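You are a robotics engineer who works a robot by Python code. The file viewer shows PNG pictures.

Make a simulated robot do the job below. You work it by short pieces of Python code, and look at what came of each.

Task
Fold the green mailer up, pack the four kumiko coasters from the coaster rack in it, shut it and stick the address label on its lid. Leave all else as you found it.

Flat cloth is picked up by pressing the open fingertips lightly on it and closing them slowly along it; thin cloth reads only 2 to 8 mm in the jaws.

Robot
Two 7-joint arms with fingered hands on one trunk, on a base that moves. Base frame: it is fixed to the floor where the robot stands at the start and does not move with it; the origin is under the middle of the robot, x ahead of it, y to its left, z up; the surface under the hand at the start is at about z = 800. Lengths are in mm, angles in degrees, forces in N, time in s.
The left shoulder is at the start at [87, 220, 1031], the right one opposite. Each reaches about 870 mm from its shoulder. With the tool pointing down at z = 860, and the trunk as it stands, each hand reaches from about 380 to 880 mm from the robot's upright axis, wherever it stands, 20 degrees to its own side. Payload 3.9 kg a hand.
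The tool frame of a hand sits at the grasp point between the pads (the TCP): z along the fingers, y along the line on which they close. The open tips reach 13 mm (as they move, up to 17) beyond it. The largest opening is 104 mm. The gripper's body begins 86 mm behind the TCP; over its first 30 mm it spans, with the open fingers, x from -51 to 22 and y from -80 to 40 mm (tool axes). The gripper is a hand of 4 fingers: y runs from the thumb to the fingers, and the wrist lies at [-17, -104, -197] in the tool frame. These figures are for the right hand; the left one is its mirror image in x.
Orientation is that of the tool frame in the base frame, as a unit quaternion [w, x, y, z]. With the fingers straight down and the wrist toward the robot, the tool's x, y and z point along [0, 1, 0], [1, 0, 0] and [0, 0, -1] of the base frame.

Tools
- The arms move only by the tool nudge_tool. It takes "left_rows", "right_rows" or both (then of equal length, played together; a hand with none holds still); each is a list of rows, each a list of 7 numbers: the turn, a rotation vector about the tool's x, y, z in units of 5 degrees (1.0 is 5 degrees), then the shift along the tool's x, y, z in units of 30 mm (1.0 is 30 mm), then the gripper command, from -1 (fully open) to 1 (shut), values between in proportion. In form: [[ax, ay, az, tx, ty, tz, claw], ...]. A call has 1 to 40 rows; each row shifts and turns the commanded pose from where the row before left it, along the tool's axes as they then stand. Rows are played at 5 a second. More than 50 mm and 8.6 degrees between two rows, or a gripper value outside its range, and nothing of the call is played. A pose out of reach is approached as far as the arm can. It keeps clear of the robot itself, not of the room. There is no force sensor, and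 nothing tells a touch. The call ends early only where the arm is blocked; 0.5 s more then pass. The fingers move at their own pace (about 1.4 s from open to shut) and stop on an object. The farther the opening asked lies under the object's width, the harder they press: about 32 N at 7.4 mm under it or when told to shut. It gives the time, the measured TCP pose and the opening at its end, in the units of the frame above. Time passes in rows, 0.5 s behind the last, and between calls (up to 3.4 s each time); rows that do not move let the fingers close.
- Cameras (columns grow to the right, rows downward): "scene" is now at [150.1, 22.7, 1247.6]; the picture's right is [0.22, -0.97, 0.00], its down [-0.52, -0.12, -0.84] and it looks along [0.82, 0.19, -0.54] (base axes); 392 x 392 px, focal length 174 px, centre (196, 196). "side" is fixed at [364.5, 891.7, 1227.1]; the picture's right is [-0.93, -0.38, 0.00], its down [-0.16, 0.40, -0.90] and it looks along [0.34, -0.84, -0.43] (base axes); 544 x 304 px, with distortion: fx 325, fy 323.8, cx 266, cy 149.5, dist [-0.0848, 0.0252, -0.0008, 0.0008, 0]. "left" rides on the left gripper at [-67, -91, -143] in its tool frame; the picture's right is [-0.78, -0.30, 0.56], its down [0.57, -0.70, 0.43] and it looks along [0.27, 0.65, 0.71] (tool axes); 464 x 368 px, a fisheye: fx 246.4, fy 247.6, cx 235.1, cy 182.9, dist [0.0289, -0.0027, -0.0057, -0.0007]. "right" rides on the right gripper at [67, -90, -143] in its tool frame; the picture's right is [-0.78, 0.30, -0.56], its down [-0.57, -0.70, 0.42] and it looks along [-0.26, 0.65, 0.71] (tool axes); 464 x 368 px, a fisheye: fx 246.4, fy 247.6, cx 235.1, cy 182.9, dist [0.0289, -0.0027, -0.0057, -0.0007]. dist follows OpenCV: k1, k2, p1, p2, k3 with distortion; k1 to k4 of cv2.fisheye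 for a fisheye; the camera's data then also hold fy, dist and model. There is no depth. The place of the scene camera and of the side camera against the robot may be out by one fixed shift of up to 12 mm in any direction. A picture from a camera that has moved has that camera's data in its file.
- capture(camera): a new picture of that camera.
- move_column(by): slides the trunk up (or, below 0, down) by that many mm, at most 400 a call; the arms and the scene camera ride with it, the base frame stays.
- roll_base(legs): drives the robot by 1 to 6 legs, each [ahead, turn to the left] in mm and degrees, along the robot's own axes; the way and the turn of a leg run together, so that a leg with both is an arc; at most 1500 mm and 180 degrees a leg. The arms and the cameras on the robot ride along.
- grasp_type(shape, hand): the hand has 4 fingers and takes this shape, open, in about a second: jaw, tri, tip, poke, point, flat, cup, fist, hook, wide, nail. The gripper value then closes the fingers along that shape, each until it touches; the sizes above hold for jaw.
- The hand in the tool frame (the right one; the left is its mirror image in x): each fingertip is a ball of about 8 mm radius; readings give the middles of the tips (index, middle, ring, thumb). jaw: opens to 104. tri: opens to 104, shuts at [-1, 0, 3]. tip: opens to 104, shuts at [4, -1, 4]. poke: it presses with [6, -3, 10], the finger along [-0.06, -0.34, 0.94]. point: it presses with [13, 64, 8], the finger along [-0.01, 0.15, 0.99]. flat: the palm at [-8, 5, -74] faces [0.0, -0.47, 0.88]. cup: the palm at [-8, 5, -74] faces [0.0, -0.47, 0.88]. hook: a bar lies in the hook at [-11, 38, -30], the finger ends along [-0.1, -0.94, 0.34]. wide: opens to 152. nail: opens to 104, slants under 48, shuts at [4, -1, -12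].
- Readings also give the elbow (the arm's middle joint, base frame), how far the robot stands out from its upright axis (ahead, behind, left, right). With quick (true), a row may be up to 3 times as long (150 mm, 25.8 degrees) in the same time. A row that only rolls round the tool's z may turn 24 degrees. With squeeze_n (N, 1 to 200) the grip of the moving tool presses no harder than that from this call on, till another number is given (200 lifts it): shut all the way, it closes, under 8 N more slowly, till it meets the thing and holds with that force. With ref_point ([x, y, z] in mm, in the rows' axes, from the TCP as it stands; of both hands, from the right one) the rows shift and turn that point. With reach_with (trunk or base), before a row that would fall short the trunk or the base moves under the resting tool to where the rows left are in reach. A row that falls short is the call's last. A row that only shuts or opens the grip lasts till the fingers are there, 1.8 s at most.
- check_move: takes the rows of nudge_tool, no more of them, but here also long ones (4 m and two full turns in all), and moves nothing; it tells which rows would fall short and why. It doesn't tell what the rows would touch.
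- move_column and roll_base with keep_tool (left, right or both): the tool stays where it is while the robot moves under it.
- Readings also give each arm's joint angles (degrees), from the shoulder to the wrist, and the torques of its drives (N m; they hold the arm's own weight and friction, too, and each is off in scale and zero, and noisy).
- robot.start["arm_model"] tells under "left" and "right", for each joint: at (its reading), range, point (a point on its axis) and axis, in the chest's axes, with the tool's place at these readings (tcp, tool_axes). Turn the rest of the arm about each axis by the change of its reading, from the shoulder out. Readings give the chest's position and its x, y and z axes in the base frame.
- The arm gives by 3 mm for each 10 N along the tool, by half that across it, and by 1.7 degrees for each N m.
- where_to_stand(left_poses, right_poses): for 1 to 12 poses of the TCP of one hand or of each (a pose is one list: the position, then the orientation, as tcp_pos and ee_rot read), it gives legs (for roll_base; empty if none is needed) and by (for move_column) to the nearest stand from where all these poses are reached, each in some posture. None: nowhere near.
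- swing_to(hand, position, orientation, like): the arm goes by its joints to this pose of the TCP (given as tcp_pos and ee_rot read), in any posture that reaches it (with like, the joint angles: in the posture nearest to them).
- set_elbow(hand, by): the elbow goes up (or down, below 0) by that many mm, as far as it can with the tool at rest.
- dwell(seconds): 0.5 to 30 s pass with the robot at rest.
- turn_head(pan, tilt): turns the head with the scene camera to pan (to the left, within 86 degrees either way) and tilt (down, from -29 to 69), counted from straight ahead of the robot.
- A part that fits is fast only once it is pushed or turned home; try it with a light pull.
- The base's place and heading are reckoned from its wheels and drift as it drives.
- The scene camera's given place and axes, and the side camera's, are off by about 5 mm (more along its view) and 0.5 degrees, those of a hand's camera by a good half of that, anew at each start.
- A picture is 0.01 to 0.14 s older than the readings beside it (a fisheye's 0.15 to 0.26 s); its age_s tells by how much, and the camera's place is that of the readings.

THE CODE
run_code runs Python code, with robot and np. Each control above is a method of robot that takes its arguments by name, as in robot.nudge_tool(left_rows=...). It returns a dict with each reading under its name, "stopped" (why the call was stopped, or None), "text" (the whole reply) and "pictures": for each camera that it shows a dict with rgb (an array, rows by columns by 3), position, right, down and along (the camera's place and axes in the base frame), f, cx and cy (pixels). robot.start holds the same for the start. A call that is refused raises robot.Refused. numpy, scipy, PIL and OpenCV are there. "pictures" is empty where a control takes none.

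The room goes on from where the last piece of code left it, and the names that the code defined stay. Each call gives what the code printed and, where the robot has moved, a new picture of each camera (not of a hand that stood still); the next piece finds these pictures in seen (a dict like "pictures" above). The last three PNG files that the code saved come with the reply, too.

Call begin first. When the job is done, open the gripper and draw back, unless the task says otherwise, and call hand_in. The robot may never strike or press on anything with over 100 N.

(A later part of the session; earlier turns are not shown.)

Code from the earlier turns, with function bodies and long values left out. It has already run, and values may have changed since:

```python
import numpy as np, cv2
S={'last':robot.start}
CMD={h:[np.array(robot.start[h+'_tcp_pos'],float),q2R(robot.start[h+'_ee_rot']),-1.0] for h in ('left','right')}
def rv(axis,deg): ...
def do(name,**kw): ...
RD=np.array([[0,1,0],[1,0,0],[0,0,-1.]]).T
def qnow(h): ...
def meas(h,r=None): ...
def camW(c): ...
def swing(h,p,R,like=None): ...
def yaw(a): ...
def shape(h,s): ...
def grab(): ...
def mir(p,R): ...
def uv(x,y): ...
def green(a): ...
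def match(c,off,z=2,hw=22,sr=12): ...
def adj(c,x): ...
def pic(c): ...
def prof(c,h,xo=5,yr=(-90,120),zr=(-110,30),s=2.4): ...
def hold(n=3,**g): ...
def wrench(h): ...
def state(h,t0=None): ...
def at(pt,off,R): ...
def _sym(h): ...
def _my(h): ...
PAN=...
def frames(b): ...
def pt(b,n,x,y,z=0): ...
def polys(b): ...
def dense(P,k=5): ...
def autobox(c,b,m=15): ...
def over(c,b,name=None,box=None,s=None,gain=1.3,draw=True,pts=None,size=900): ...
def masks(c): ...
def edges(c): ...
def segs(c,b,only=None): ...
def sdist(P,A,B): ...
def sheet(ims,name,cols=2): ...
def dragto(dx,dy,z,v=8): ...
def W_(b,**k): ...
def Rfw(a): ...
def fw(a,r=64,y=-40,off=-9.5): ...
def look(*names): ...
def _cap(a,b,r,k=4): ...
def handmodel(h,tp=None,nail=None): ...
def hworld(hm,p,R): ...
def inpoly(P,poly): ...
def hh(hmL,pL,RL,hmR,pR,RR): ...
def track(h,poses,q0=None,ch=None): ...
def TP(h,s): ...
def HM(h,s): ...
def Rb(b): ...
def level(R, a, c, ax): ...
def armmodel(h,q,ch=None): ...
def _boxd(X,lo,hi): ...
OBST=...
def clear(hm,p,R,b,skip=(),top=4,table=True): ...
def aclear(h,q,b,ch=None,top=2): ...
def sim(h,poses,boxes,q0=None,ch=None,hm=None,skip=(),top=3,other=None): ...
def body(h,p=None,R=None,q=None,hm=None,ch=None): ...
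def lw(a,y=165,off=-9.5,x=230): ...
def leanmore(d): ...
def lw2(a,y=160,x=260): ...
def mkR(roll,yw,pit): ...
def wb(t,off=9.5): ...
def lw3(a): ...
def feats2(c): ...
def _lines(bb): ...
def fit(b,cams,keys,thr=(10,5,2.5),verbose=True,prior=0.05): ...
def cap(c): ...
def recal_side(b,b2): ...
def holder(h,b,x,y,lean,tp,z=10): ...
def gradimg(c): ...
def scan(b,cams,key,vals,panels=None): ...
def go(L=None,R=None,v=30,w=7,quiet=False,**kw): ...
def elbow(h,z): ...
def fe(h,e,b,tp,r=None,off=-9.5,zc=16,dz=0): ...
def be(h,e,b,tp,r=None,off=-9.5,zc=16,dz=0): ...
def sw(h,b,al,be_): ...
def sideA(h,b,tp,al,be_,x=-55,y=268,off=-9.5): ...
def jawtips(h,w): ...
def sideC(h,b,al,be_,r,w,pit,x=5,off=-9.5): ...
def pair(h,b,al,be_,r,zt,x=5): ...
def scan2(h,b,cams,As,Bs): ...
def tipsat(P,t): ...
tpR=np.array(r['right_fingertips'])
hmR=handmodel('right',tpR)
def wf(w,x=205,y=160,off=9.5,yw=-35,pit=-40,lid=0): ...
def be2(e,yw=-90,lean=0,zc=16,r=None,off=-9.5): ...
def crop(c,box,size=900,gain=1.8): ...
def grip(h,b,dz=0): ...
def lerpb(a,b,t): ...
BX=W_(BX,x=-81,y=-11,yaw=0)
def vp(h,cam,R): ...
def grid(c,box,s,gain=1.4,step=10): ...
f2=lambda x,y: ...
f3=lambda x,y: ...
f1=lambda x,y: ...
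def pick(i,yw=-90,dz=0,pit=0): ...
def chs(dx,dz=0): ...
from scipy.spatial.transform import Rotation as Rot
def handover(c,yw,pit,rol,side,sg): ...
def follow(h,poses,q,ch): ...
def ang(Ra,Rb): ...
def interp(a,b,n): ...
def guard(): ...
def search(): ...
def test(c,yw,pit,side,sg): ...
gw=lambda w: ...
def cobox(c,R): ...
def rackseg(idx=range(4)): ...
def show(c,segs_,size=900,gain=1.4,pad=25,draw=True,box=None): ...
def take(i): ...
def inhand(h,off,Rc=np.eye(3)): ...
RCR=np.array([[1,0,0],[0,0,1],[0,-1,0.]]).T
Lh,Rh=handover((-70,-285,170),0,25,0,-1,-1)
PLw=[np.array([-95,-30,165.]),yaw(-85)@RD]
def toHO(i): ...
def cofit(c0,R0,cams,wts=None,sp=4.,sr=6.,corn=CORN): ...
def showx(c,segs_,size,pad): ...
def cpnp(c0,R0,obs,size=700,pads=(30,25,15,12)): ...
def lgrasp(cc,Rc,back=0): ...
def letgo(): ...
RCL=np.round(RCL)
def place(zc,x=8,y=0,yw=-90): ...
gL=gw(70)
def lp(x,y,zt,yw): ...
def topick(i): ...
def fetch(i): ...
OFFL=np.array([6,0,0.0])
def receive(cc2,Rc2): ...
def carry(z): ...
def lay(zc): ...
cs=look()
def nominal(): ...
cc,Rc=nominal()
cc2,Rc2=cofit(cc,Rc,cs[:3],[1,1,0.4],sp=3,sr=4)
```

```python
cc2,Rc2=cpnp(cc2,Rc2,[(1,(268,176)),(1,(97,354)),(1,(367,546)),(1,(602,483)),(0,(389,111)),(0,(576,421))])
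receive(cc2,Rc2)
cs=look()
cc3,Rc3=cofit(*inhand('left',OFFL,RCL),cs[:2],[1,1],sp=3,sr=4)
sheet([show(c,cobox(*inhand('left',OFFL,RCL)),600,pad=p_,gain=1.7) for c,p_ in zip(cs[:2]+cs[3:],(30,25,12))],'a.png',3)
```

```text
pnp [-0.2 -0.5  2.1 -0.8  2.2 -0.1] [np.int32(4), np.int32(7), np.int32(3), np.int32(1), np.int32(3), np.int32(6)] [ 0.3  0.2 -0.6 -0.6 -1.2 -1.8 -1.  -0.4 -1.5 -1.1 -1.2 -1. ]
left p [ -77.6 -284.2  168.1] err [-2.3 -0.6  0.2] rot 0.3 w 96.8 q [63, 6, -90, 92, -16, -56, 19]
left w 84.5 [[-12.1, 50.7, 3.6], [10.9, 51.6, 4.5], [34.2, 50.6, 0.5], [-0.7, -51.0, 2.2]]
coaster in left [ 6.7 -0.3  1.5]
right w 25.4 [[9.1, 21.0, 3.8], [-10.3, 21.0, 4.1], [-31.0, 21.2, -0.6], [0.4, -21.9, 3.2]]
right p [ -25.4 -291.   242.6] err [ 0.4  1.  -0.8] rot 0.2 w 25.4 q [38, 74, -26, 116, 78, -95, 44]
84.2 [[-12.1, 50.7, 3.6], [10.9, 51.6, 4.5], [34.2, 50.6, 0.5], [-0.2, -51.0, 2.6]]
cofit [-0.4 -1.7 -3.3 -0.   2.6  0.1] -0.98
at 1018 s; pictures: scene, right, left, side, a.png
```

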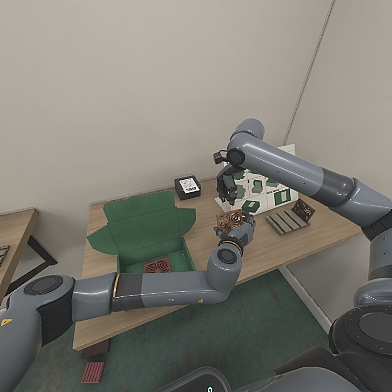

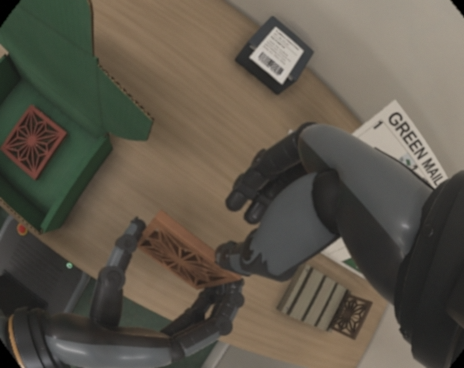

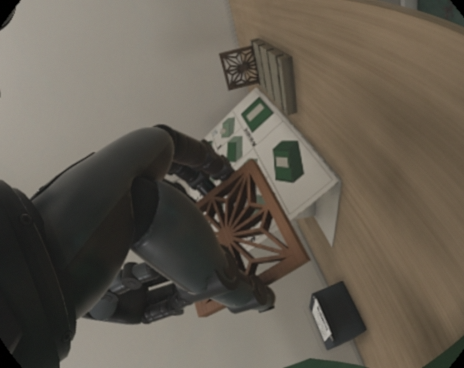

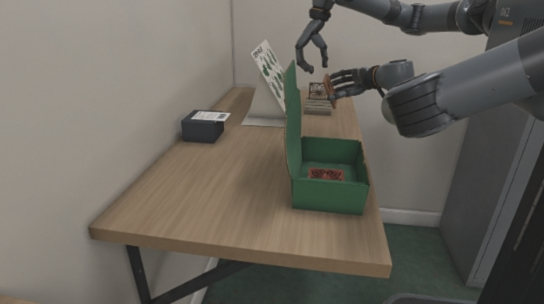

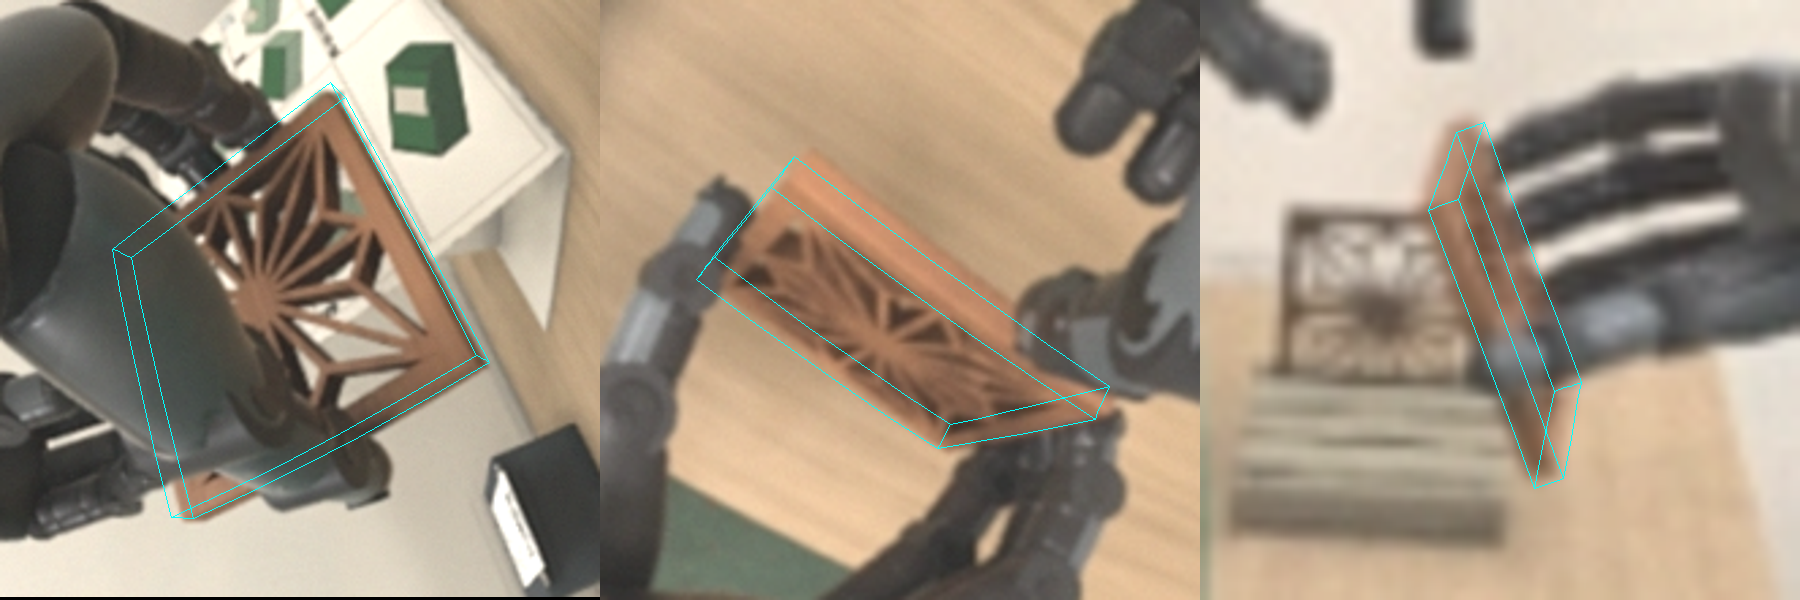

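```python
go(R=[[Rh[0]-Rh[1][:,2]*20,Rh[1],gw(26)],[Rh[0],Rh[1],gw(26)]],v=10)
hold(4,right=1.0,squeeze_n=12)
hold(3,left=-1)
p,R,g=CMD['left']
go(L=[[p+R[:,2]*4,R,-1]],v=4)
hold(5,left=gL,squeeze_n=8)
letgo()
cs=look()
cc3,Rc3=cofit(*inhand('left',OFFL,RCL),cs[:2],[1,1],sp=3,sr=4)
sheet([show(c,cobox(*inhand('left',OFFL,RCL)),600,pad=p_,gain=1.7) for c,p_ in zip(cs[:2]+cs[3:],(30,25,12))],'a.png',3)
```

```text
right p [ -58.5 -276.9  199.6] err [-1.6  0.1  1.5] rot 0.3 w 25.4 q [30, 76, -26, 124, 74, -89, 48]
right w 4.2 [[7.6, 11.1, 4.0], [-11.2, 8.9, 3.8], [-29.5, 6.8, 0.0], [0.2, -12.1, 3.6]]
left w 96.9 [[-12.2, 58.8, 3.0], [10.1, 59.8, 3.9], [35.2, 59.9, 1.1], [-0.2, -60.0, 1.2]]
left p [ -73.7 -283.7  166.2] err [-2.1  0.2 -0.1] rot 0.3 w 96.9 q [63, 6, -90, 92, -16, -56, 19]
left w 85.4 [[-12.7, 53.0, 3.7], [11.7, 52.1, 3.2], [34.0, 51.2, -0.6], [0.4, -50.1, 3.0]]
right w 26.4 [[9.0, 20.7, 4.9], [-11.5, 21.0, 4.2], [-32.1, 21.2, 0.3], [-1.2, -23.2, 2.8]]
right p [ -27.4 -292.9  245.8] err [-1.6 -0.9  2.4] rot 0.2 w 26.4 q [38, 75, -26, 116, 78, -95, 43]
84.7 [[-12.7, 53.0, 3.7], [11.7, 52.1, 3.2], [34.0, 51.2, -0.6], [0.4, -50.1, 3.0]]
cofit [-1.6 -3.1  1.2 -1.9  5.8  0.2] -0.97
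at 1034 s; pictures: scene, left, side, a.png
```

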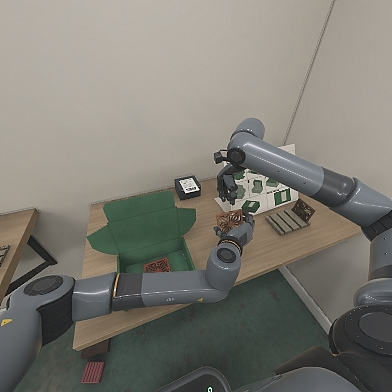

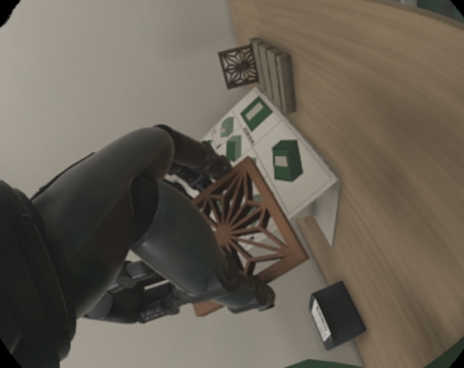

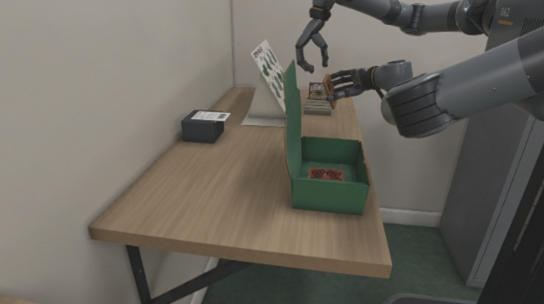

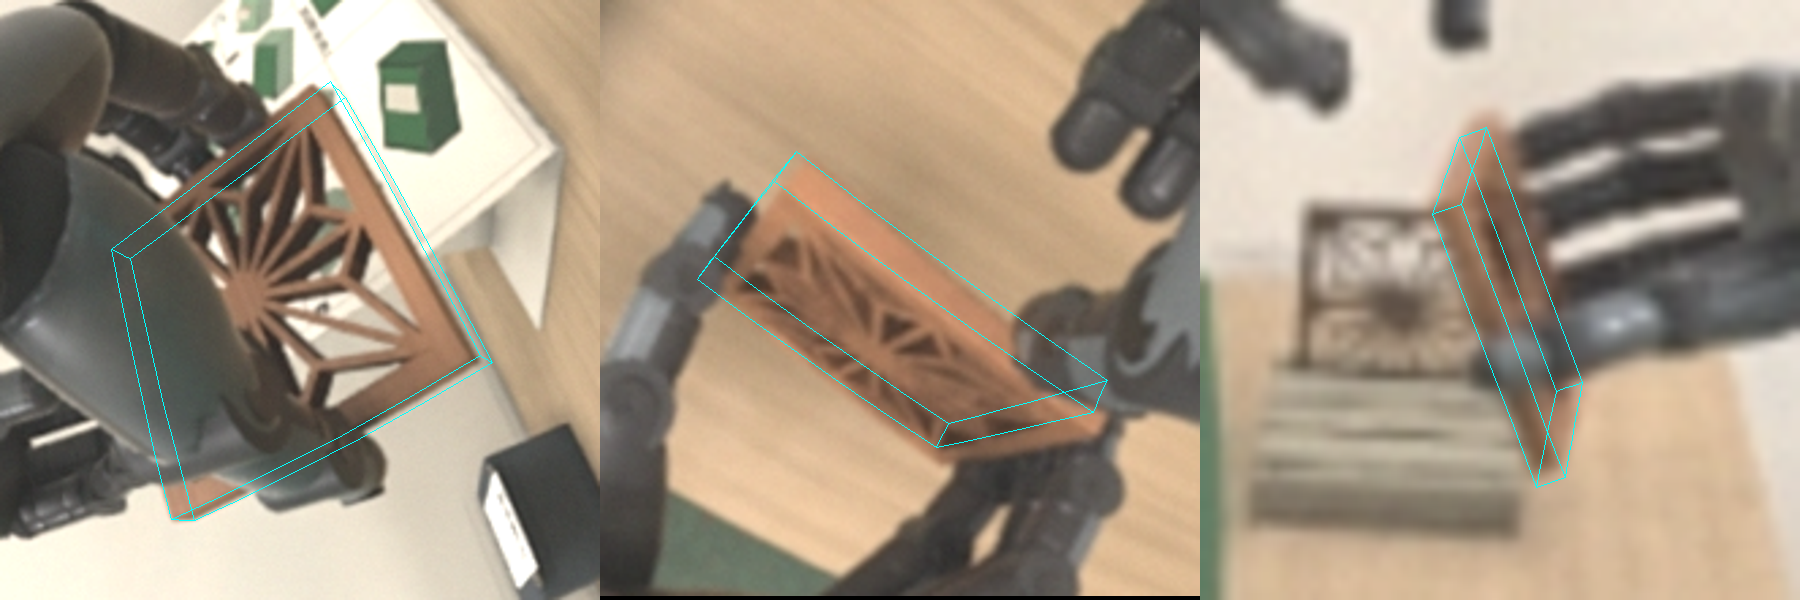

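```python
OFFL=np.array([8,1,0.0])
carry(42)
w=S['last']['left_gripper_width']; ca=cap('left')
assert w>80
lay(28.0)
OFFL=np.array([6,0,0.0])
cs=look()
cc,Rc=cofit(pt(BX,'floor',6,-1,5.75+18),Rb(BX),[cs[0],cs[2]],[1,0.5],sp=8,sr=8)
sheet([crop(ca,(150,120,370,340),600)]+[show(c,cobox(cc,Rc),600,pad=p_) for c,p_ in zip([cs[0],cs[2]],(40,25))],'a.png',3)
```

```text
left p [-82.7 -10.9  43.6] err [ 0.3 -0.9  1.6] rot 0.2 w 85.3 q [49, 47, -68, 112, 76, -50, -24]
85.3 [[-12.1, 52.1, 2.4], [11.7, 52.1, 3.2], [33.5, 53.5, 0.9], [0.4, -50.1, 3.0]]
left cmd [-83. -10.  42.] err [ 0.3 -0.9  1.6] tipz [41.3 40.5 42.9 40.5] 
left cmd [-83. -10.  28.] err [-0.7 -1.   0. ] tipz [25.8 25.  27.4 24.8] F [ 0.4 -2.1 -3.6]
85.3 [[-12.1, 52.1, 2.4], [11.7, 52.1, 3.2], [33.5, 53.5, 0.9], [0.4, -50.1, 3.0]]
left w 100.6 [[-11.9, 59.1, 1.7], [10.5, 59.4, 4.1], [35.6, 60.8, 1.0], [0.7, -59.9, 0.9]]
left p [-96.5 -30.  167. ] err [-1.5  0.   2. ] rot 0.3 w 100.6 q [58, 51, -61, 124, 79, -58, -6]
cofit [-1.6 -0.  -0.1 -0.3  1.8 -0.2] -1.28
at 1046 s; pictures: scene, left, side, a.png
```

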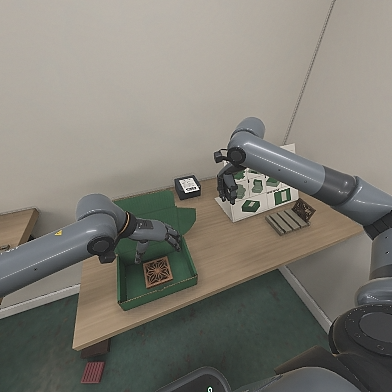

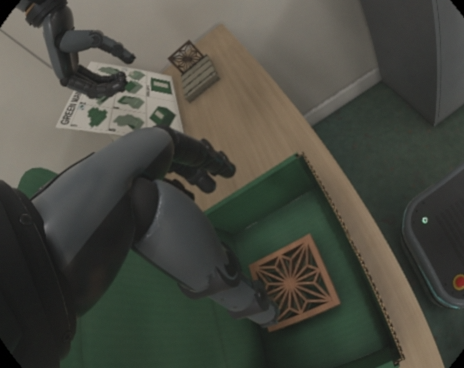

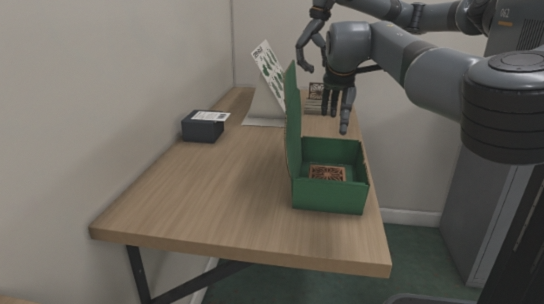

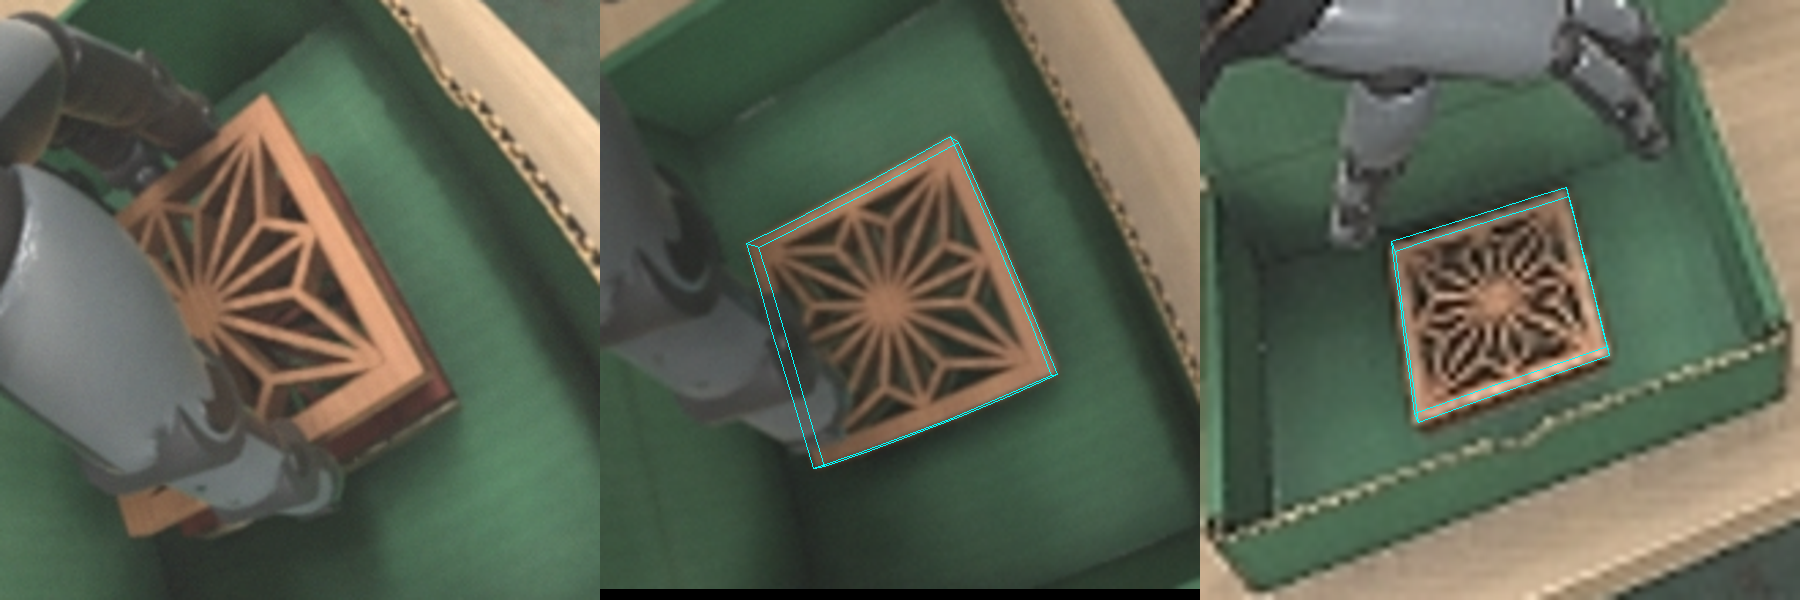

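```python
r=do('set_elbow',hand='left',by=-50); print(qnow('left'))
c6=fetch(3)
cs=look()
cc,Rc=nominal()
cc2,Rc2=cofit(cc,Rc,cs[:3],[1,1,0.4],sp=3,sr=4)
sheet([show(c,cobox(cc2,Rc2),700,pad=p_,gain=1.9) for c,p_ in zip(cs,(30,25,15,12))],'a.png',2)
```

```text
[ 47.6  44.1 -50.7 122.9  73.7 -68.1  -8.9]
right p [ -22.5 -704.8  188.3] err [ 0.  -0.1 -2.2] rot 0.4 w 24.9 q [27, 80, -28, 72, 47, -83, 89]
right p [ -22.1 -704.1   78.1] err [ 0.4  0.6 -2.4] rot 0.4 w 24.9 q [24, 70, -32, 64, 40, -73, 92]
right w 4.3 [[7.7, 8.4, 4.0], [-10.1, 8.4, 4.4], [-30.3, 9.1, 1.2], [0.0, -11.3, 2.8]]
grip pose err [ 0.2  0.8 -1.9]
right p [ -23.8 -706.5  189.2] err [-1.3 -1.8 -1.3] rot 0.3 w 4.5 q [26, 79, -27, 72, 46, -84, 88]
[[7.7, 8.4, 4.0], [-10.1, 8.4, 4.4], [-29.6, 8.1, 0.6], [-0.8, -11.4, 3.5]]
left p [-127.2 -284.9  193.7] err [-1.2  0.1  3.1] rot 0.5 w 100.6 q [62, 1, -89, 98, -13, -70, 14]
right p [ -58.2 -274.7  199.7] err [-1.3  2.3  1.6] rot 0.5 w 3.9 q [30, 77, -26, 124, 75, -89, 48]
cofit [ 1.8  0.6  0.5 -0.6 -0.7  0.1] -1.48
at 1067 s; pictures: scene, right, left, side, a.png
```

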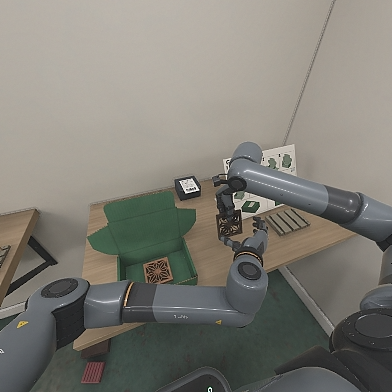

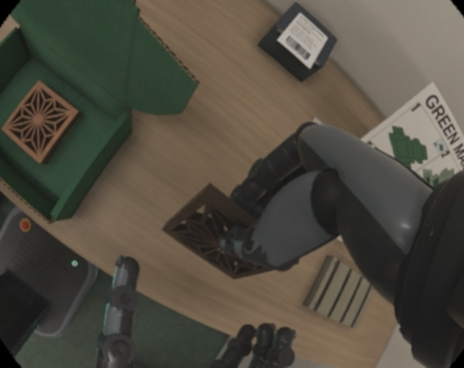

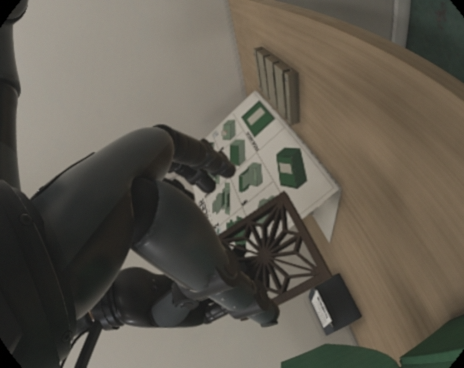

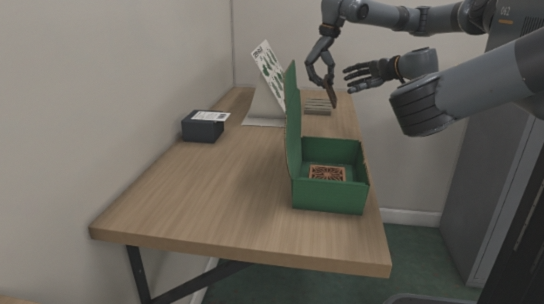

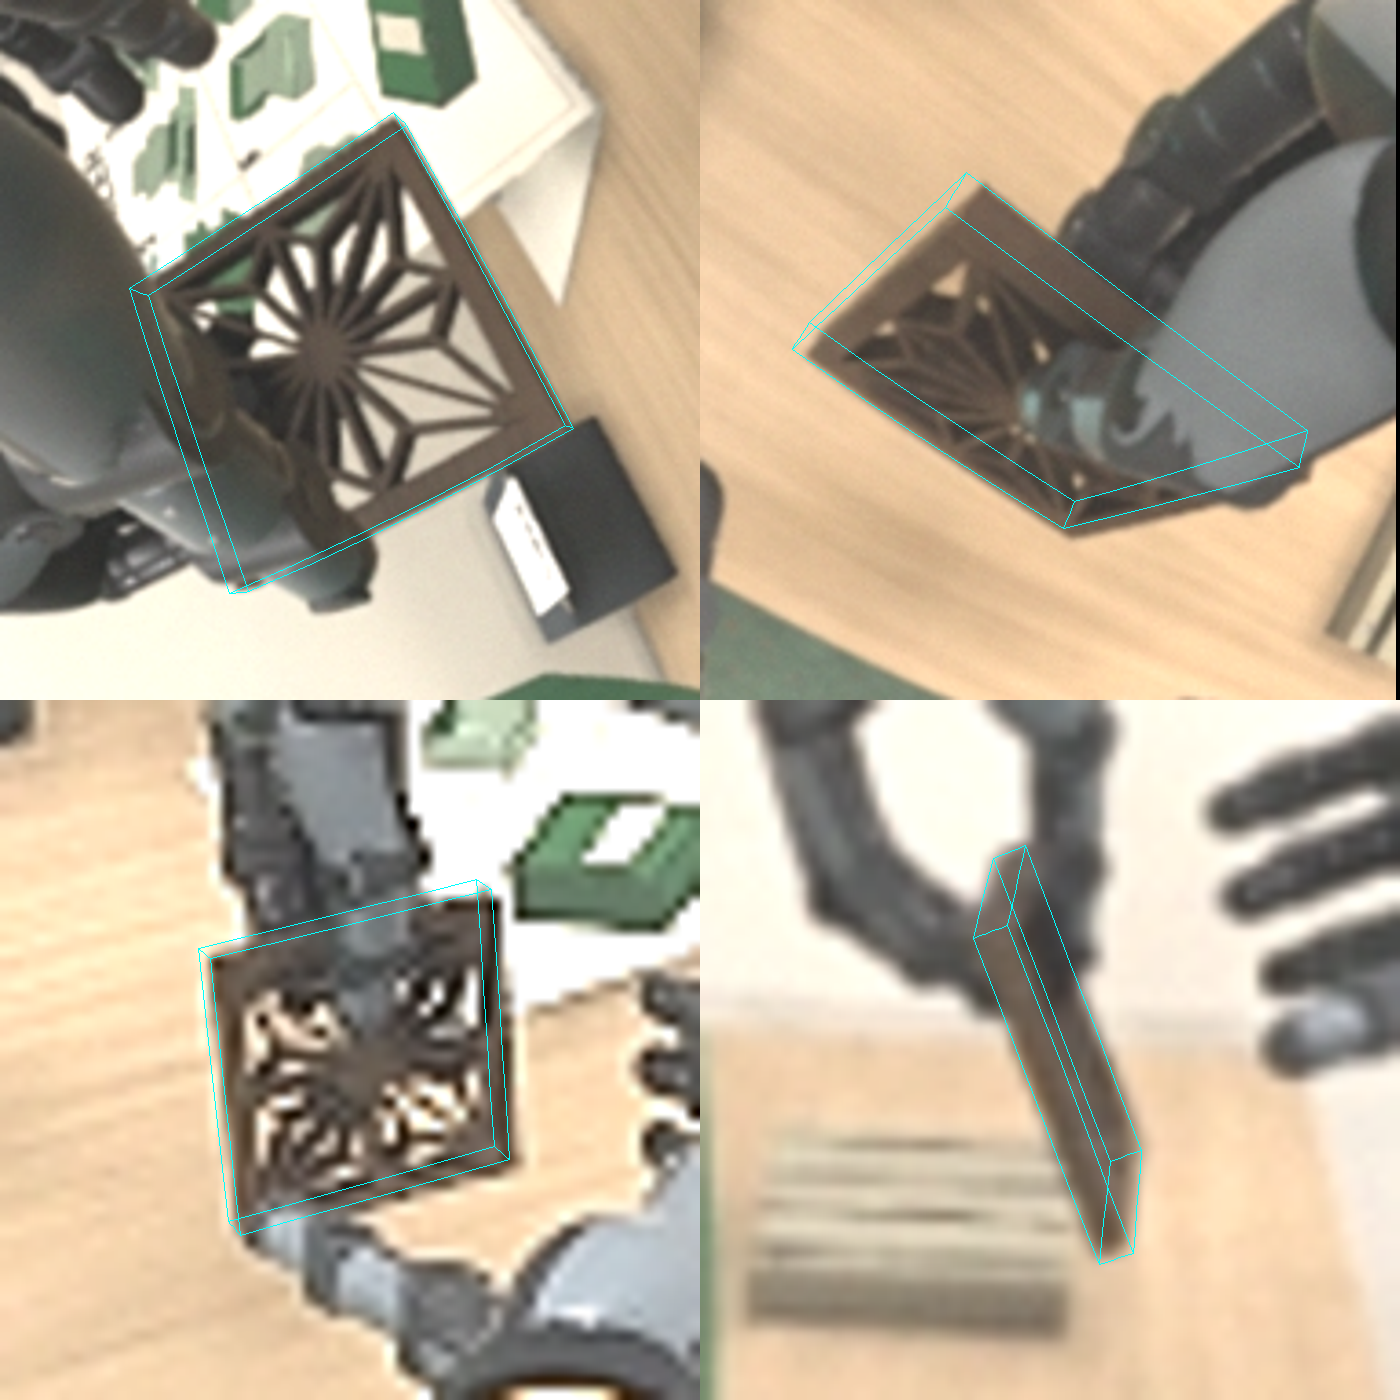

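```python
cc2,Rc2=cpnp(cc2,Rc2,[(1,(276,184)),(1,(104,356)),(1,(373,540)),(1,(610,472)),(0,(394,116)),(0,(573,429))])
OFFL=np.array([6,0,-2.0])
receive(cc2,Rc2)
OFFL=np.array([6,0,0.0])
cs=look()
sheet([show(c,cobox(*inhand('left',OFFL,RCL)),600,pad=p_,gain=1.9) for c,p_ in zip(cs[:2]+cs[3:],(30,25,12))],'a.png',3)
```

```text
pnp [-2.  -0.6  0.3 -0.5 -0.4 -0.3] [np.int32(4), np.int32(7), np.int32(3), np.int32(1), np.int32(3), np.int32(6)] [-0.1 -0.7 -1.5 -0.6 -0.9 -2.7 -0.8  0.3 -1.1 -2.  -1.9 -1.5]
left p [ -74.5 -283.8  170. ] err [-1.6 -0.6  1.2] rot 0.5 w 100.6 q [62, 4, -89, 91, -14, -59, 15]
left w 86.7 [[-10.4, 49.7, 4.0], [11.1, 50.8, 4.0], [34.9, 49.7, -0.1], [0.5, -53.1, 3.1]]
coaster in left [ 5.8 -0.6 -0.3]
right w 23.6 [[9.2, 20.7, 4.1], [-10.6, 21.3, 4.4], [-31.1, 21.6, 0.1], [0.1, -21.3, 2.7]]
right p [ -24.7 -293.2  244.6] err [ 1.  -1.2  1.2] rot 0.4 w 23.6 q [38, 75, -26, 116, 78, -94, 43]
84.8 [[-11.7, 49.5, 4.3], [11.1, 50.8, 4.0], [33.8, 50.3, 1.1], [0.5, -53.1, 3.1]]
at 1075 s; pictures: scene, right, left, side, a.png
```

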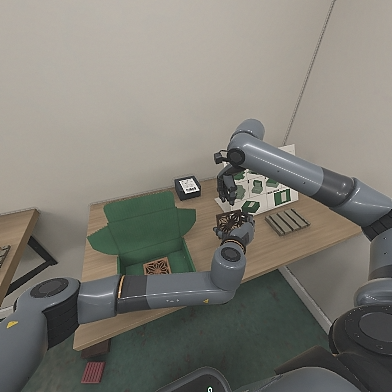

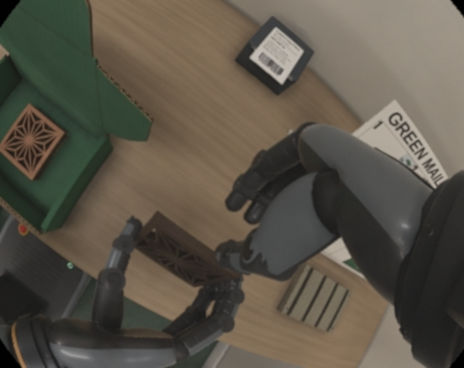

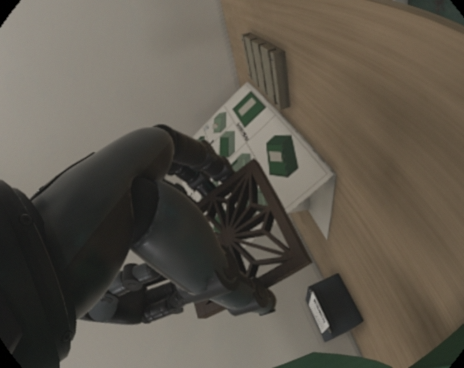

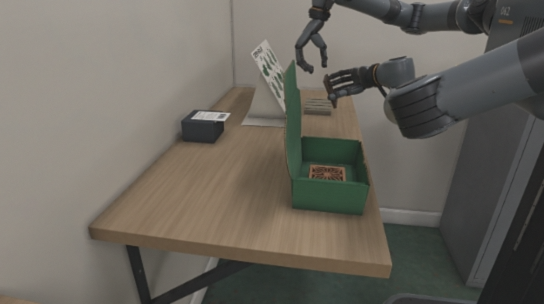

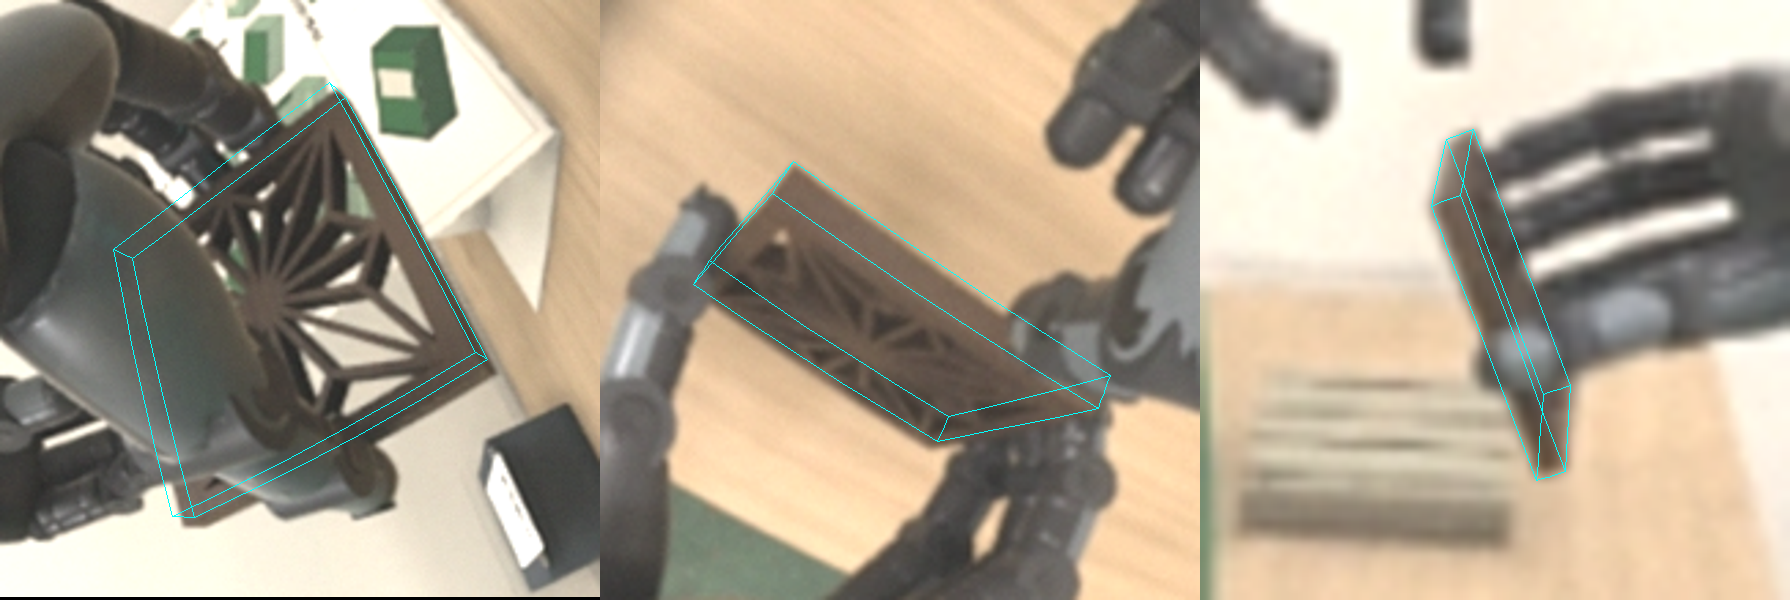

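```python
OFFL=np.array([6,-1.5,0.5])
carry(50)
w=S['last']['left_gripper_width']; ca=cap('left')
assert w>80
lay(37.5)
cs=look()
cc,Rc=cofit(pt(BX,'floor',6,-1,5.75+27),Rb(BX),[cs[0],cs[2]],[1,0.5],sp=8,sr=8)
sheet([crop(ca,(150,120,370,340),600)]+[show(c,cobox(cc,Rc),600,pad=p_,draw=False) for c,p_ in zip([cs[0],cs[2],cs[1],cs[3]],(40,25,30,20))],'a.png',3)
```

```text
left p [-79.7 -12.8  50.3] err [ 1.3 -0.3 -0.2] rot 0.4 w 85.8 q [44, 43, -61, 111, 74, -56, -25]
85.8 [[-11.7, 49.5, 4.3], [11.1, 50.8, 4.0], [34.8, 49.9, -0.4], [-1.6, -52.9, 3.2]]
left cmd [-81.  -12.5  50.5] err [ 1.3 -0.3 -0.2] tipz [46.3 46.5 50.8 46.8] 
left cmd [-81.  -12.5  38. ] err [-1.1 -1.8  0.6] tipz [34.6 34.8 39.  35.1] F [ 0.1 -0.7 -0.4]
86.4 [[-11.7, 49.5, 4.3], [11.1, 50.8, 4.0], [34.8, 49.9, -0.4], [0.8, -53.3, 3.2]]
left w 96.9 [[-12.5, 59.1, 2.3], [11.8, 59.6, 3.6], [34.8, 60.0, -0.2], [0.4, -60.9, 1.6]]
left p [-95.3 -30.5 167.6] err [-0.3 -0.5  2.6] rot 0.4 w 96.9 q [51, 47, -55, 123, 75, -63, -8]
cofit [-2.2  2.3 -6.5  8.1 -6.3  1.5] -0.71
at 1089 s; pictures: scene, left, side, a.png
```

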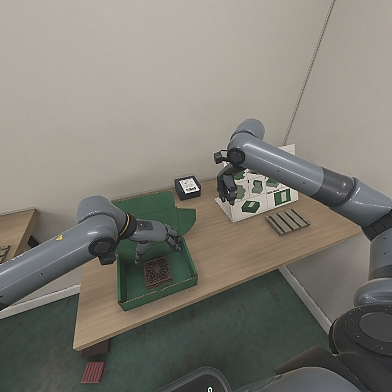

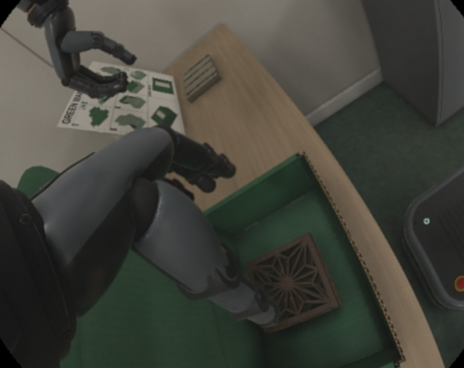

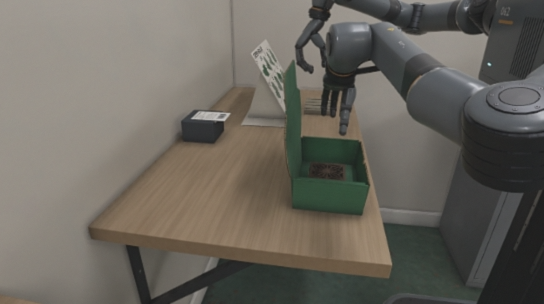

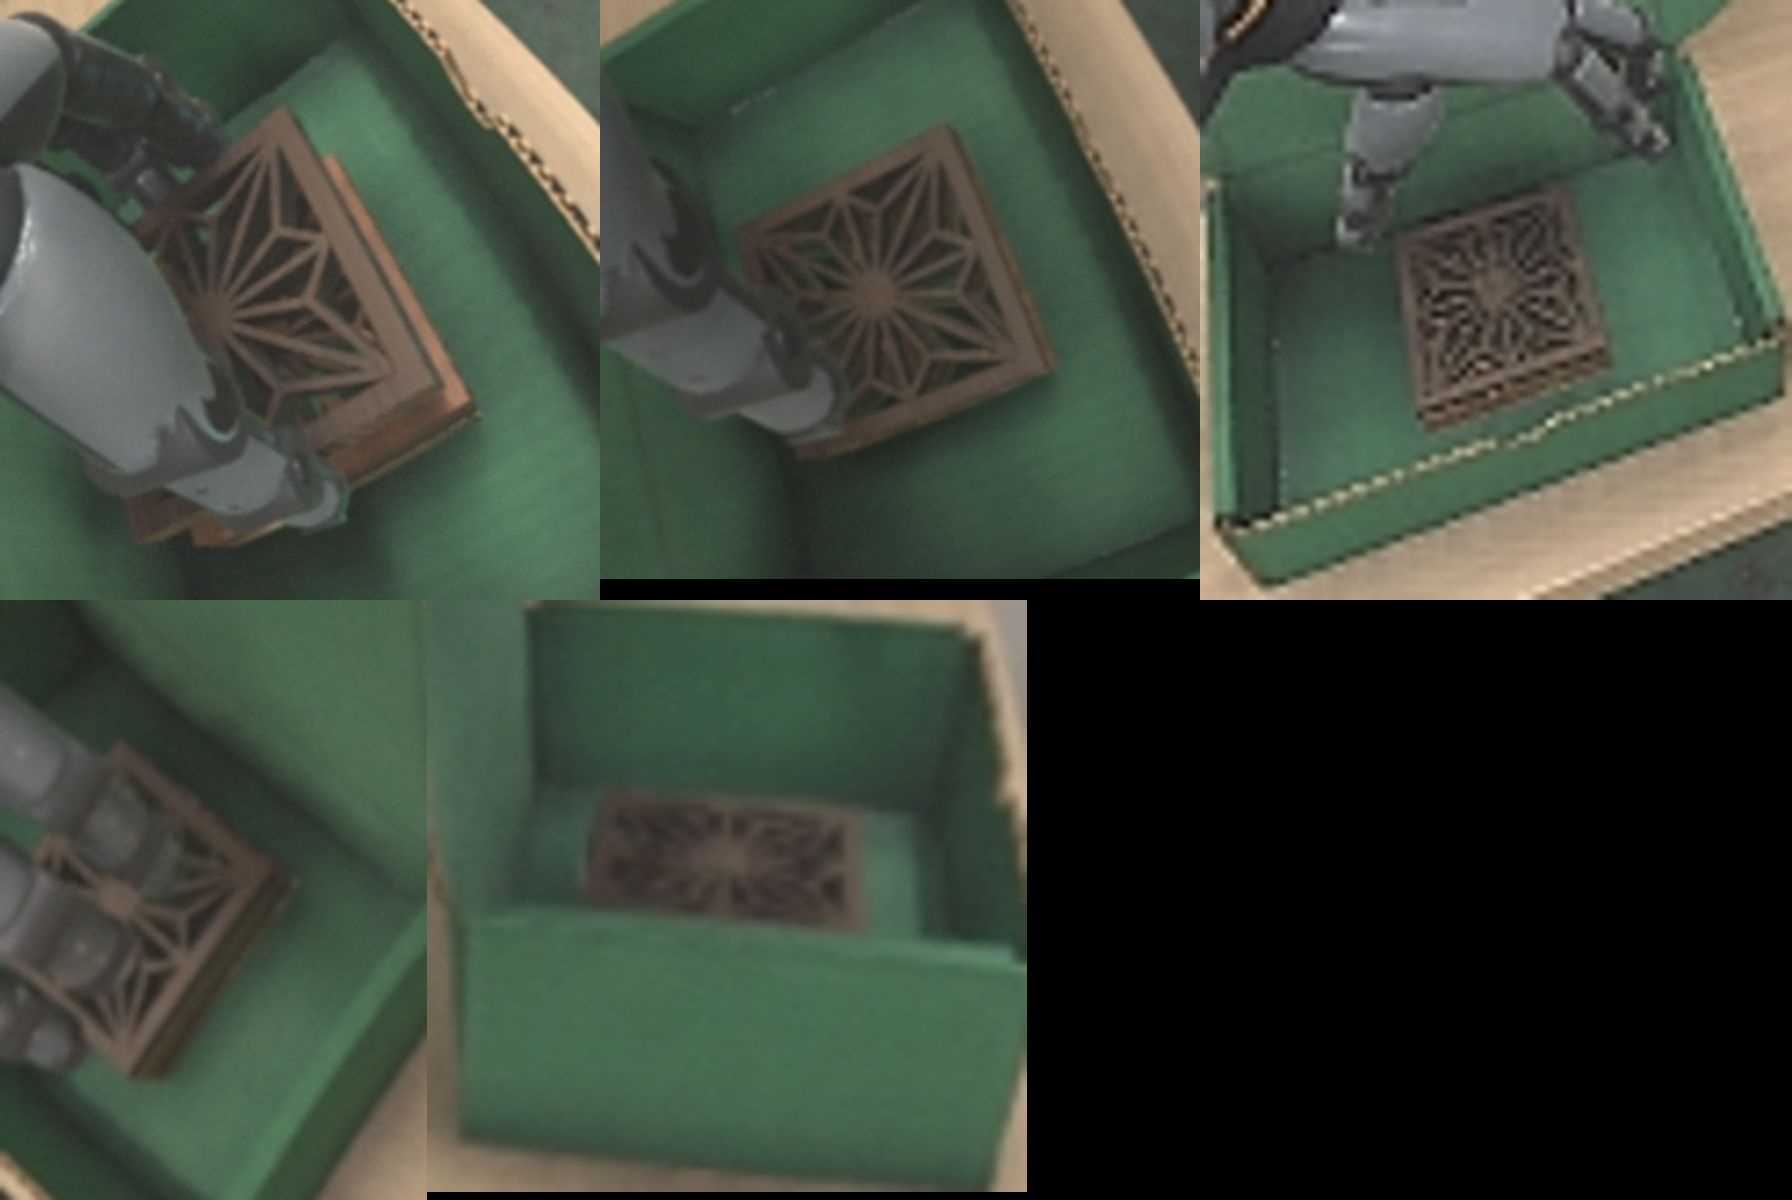

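```python
guard()
for i_ in range(4): OBST.pop('co%d'%i_,None)
def setstack(): 
    c=pt(BX,'floor',6,-1,0); OBST['stack']=((c[0]-46,c[1]-46,2),(c[0]+46,c[1]+46,39))
setstack()
print({k:PAN[k] for k in ('lid','T')})
for lean in (0,-5,6):
    pH,RH=holder('right',BX,-57,35,lean,tpR); print('lean',lean)
    sim('right',[[pH+[0,0,z],RH] for z in (110,40,0)],BX,q0=np.array([40,55,-60,125,50,-50,-15.]),hm=hmR,top=5,skip=('floor','table'))
def tk(T,h='left',r=54,y=88,lag=0,tilt=15,lid=None,w=3):
    s=1 if h=='left' else -1
    bb=W_(BX,T=T) if lid is None else W_(BX,T=T,lid=lid)
    a=bb['B']+bb['lid']-90+T-lag
    R=Rb(BX)@rv([0,1,0],-a)@rv([1,0,0],-s*90)@RD
    R=R@rv([0,1,0],s*tilt)
    return [at(pt(bb,'T',305.6+r,s*y,0),[0,0,3.5],R),R],bb
P=tk(0)[0]; print(P[1].round(2),P[0])
```

```text
{'lid': ('B', (156.3, 0), (0, -1, 0), [(156.3, 110.5), (305.6, 110.5), (305.6, -110.5), (156.3, -110.5)]), 'T': ('lid', (305.6, 0), (0, -1, 0), [(305.6, 104.3), (360, 104.3), (371.5, 99), (376.3, 87), (376.3, -87), (371.5, -99), (360, -104.3), (305.6, -104.3)])}
lean 0
  [38, 55, -51, 130, 76, -63, -19] m14  [('wr-T', 80), ('wr-lid', 98)] [('t0-F', 42), ('t3-F', 47), ('f0-F', 49), ('th-F', 54), ('t3-SR', 74)] 
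  [33, 51, -56, 124, 70, -58, -24] m20  [('wr-lid', 70), ('wr-T', 70)] [('t3-stack', 7), ('t0-stack', 13), ('th-stack', 14), ('t0-F', 15), ('f0-F', 15)] 
  [31, 49, -59, 119, 67, -55, -27] m25  [('wr-WR', 65), ('wr-lid', 65)] [('f1-stack', -5), ('f2-stack', -5), ('th-stack', -2), ('t3-stack', 0), ('f0-stack', 8)] 
lean -5
  [44, 56, -54, 126, 84, -61, -19] m17  [('wr-T', 63), ('wr-lid', 83)] [('t0-F', 42), ('t3-F', 47), ('f0-F', 49), ('th-F', 54), ('t3-SR', 74)] 
  [39, 52, -60, 120, 78, -57, -24] m23  [('wr-lid', 53), ('wr-T', 53)] [('t3-stack', 7), ('t0-stack', 13), ('th-stack', 14), ('t0-F', 15), ('f0-F', 16)] 
  [37, 49, -62, 116, 75, -55, -27] m28  [('wr-WR', 48), ('wr-lid', 48)] [('f2-stack', -8), ('f1-stack', -6), ('th-stack', -4), ('t3-stack', 0), ('f0-stack', 6)] 
lean 6
  [26, 46, -42, 133, 64, -70, -23] m11  [('wr-T', 101), ('wr-lid', 116)] [('t0-F', 42), ('t3-F', 47), ('f0-F', 49), ('th-F', 53), ('t3-SR', 74)] 
  [21, 44, -47, 126, 58, -64, -29] m17  [('wr-lid', 91), ('wr-WR', 91)] [('t3-stack', 7), ('f0-F', 13), ('t0-stack', 13), ('th-stack', 14), ('t0-F', 15)] 
  [20, 43, -50, 122, 56, -59, -32] m22  [('wr-SR', 77), ('wr-IR', 77)] [('f1-stack', -3), ('f2-stack', -1), ('th-stack', -1), ('t3-stack', 0), ('f0-F', 8)] 
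[[-0.13  0.99 -0.03]
 [ 0.26  0.   -0.97]
 [-0.96 -0.13 -0.26]] [ 27.38217472  80.38074039 282.57688326]
at 1089 s; pictures: none, as the robot has not moved
```

```python
def hold2(h,lean=18,z=47,x=-8,y=24):
    t=jawtips(h,40); s=1 if h=='left' else -1
    return holder(h,BX,x,-s*y,lean,t,z=z-1.25)
hm40={h:handmodel(h,jawtips(h,40)) for h in ('left','right')}
pH,RH=hold2('right')
tr=sim('right',[[pH+[0,0,z],RH] for z in (90,40,0)],BX,q0=np.array([40,55,-60,125,50,-50,-15.]),hm=hm40['right'],top=4,skip=('floor','table','stack'))
othR=body('right',pH,RH,tr[-1][0],hm40['right'])
hmLc=handmodel('left',jawtips('left',3))
for tilt in (15,30):
    print(tilt)
    PT=[tk(T,tilt=tilt,lag=T*0.08) for T in (0,20,40,60,80,100,120,140)]
    sim('left',[p[0] for p in PT],[p[1] for p in PT],q0=np.array([30,60,-20,100,110,-80,-90.]),hm=hmLc,top=3,skip=('T',),other=othR)
```

```text
[29, 51, -44, 132, 61, -59, -28] m12  [('wr-T', 96), ('wr-lid', 113)] [('t2-lid', 51), ('f2-lid', 54), ('t1-lid', 69), ('f1-lid', 72)] 
  [23, 47, -45, 127, 55, -57, -33] m16  [('wr-T', 88), ('wr-lid', 89)] [('t2-lid', 45), ('t2-B', 47), ('f2-lid', 47), ('f2-B', 52)] 
  [21, 45, -48, 123, 53, -53, -36] m20  [('wr-WR', 80), ('wr-lid', 82)] [('t2-B', 41), ('f2-B', 43), ('f2-lid', 45), ('t2-lid', 45)] 
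15
  [47, 81, -61, 124, 75, -4, 92] m20  [('wr-WL', 142), ('wr-T', 161)] [('t2-lid', 18), ('f2-lid', 22), ('t2-WL', 26)] ('t2', 'palm', 151)
  [21, 69, -40, 124, 43, 0, 93] m20  [('wr-WL', 136), ('fore-WL', 153)] [('t2-lid', 18), ('f2-lid', 21), ('t2-WL', 26)] ('t2', 'palm', 146)
  [10, 60, -35, 121, 28, 10, 83] m23  [('wr-WL', 130), ('fore-OL', 141)] [('t2-lid', 17), ('f2-lid', 21), ('t2-WL', 25)] ('t3', 'palm', 133)
  [7, 53, -36, 114, 19, 26, 71] m29  [('fore-OL', 106), ('fore-SL', 106)] [('t2-lid', 17), ('f2-lid', 20), ('t2-WL', 24)] ('t3', 'palm', 117)
  [8, 48, -38, 105, 13, 43, 59] m39  [('fore-SL', 82), ('fore-OL', 82)] [('t2-lid', 16), ('f2-lid', 19), ('t2-WL', 22)] ('t3', 'palm', 101)
  [12, 42, -41, 92, 7, 61, 48] m51  [('fore-table', 42), ('wr-table', 70)] [('t2-lid', 16), ('f2-lid', 18), ('t2-WL', 20)] ('t3', 'palm', 87)
  [19, 37, -44, 77, 3, 78, 36] m36  [('fore-table', 9), ('wr-table', 42)] [('t2-lid', 14), ('t2-WL', 17), ('f2-lid', 18)] ('t3', 'palm', 79)
  [31, 36, -55, 61, 5, 95, 18] m20  [('fore-table', -10), ('wr-table', 28)] [('t2-lid', 9), ('th-WL', 12), ('t2-WL', 13)] ('t0', 'palm', 74)
30
  [36, 71, -38, 124, 75, -33, 81] m20  [('wr-T', 162), ('wr-WL', 170)] [('t2-lid', 22), ('f2-lid', 27), ('t2-WL', 28)] ('t2', 'palm', 157)
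  [23, 71, -37, 129, 41, -18, 91] m15  [('wr-T', 162), ('wr-WL', 163)] [('t2-lid', 21), ('f2-lid', 26), ('t2-WL', 28)] ('t3', 'palm', 148)
  [8, 60, -32, 126, 7, -6, 96] m18  [('wr-WL', 155), ('fore-OL', 155)] [('t2-lid', 21), ('f2-lid', 25), ('t2-WL', 27)] ('t3', 'palm', 133)
  [-2, 44, -26, 120, -9, 9, 84] m24  [('fore-OL', 108), ('fore-SL', 108)] [('t2-lid', 20), ('f2-lid', 25), ('t2-WL', 26)] ('t3', 'palm', 117)
  [-6, 31, -24, 111, -15, 29, 68] m33  [('fore-OL', 69), ('fore-SL', 70)] [('t2-lid', 20), ('t2-WL', 23), ('f2-lid', 24)] ('t3', 'palm', 101)
  [-3, 25, -23, 98, -15, 49, 51] m45  [('fore-table', 42), ('fore-OL', 50)] [('t2-lid', 20), ('t2-WL', 21), ('f2-lid', 23)] ('t3', 'palm', 87)
  [5, 24, -26, 84, -11, 69, 35] m45  [('fore-table', 1), ('wr-table', 31)] [('t2-lid', 18), ('t2-WL', 18), ('f2-lid', 23)] ('t3', 'palm', 78)
  [18, 27, -39, 67, -2, 88, 15] m26  [('fore-table', -28), ('wr-table', 2)] [('wrist-table', 9), ('t2-lid', 12), ('t2-WL', 13)] ('t0', 'palm', 74)
at 1089 s; pictures: none, as the robot has not moved
```

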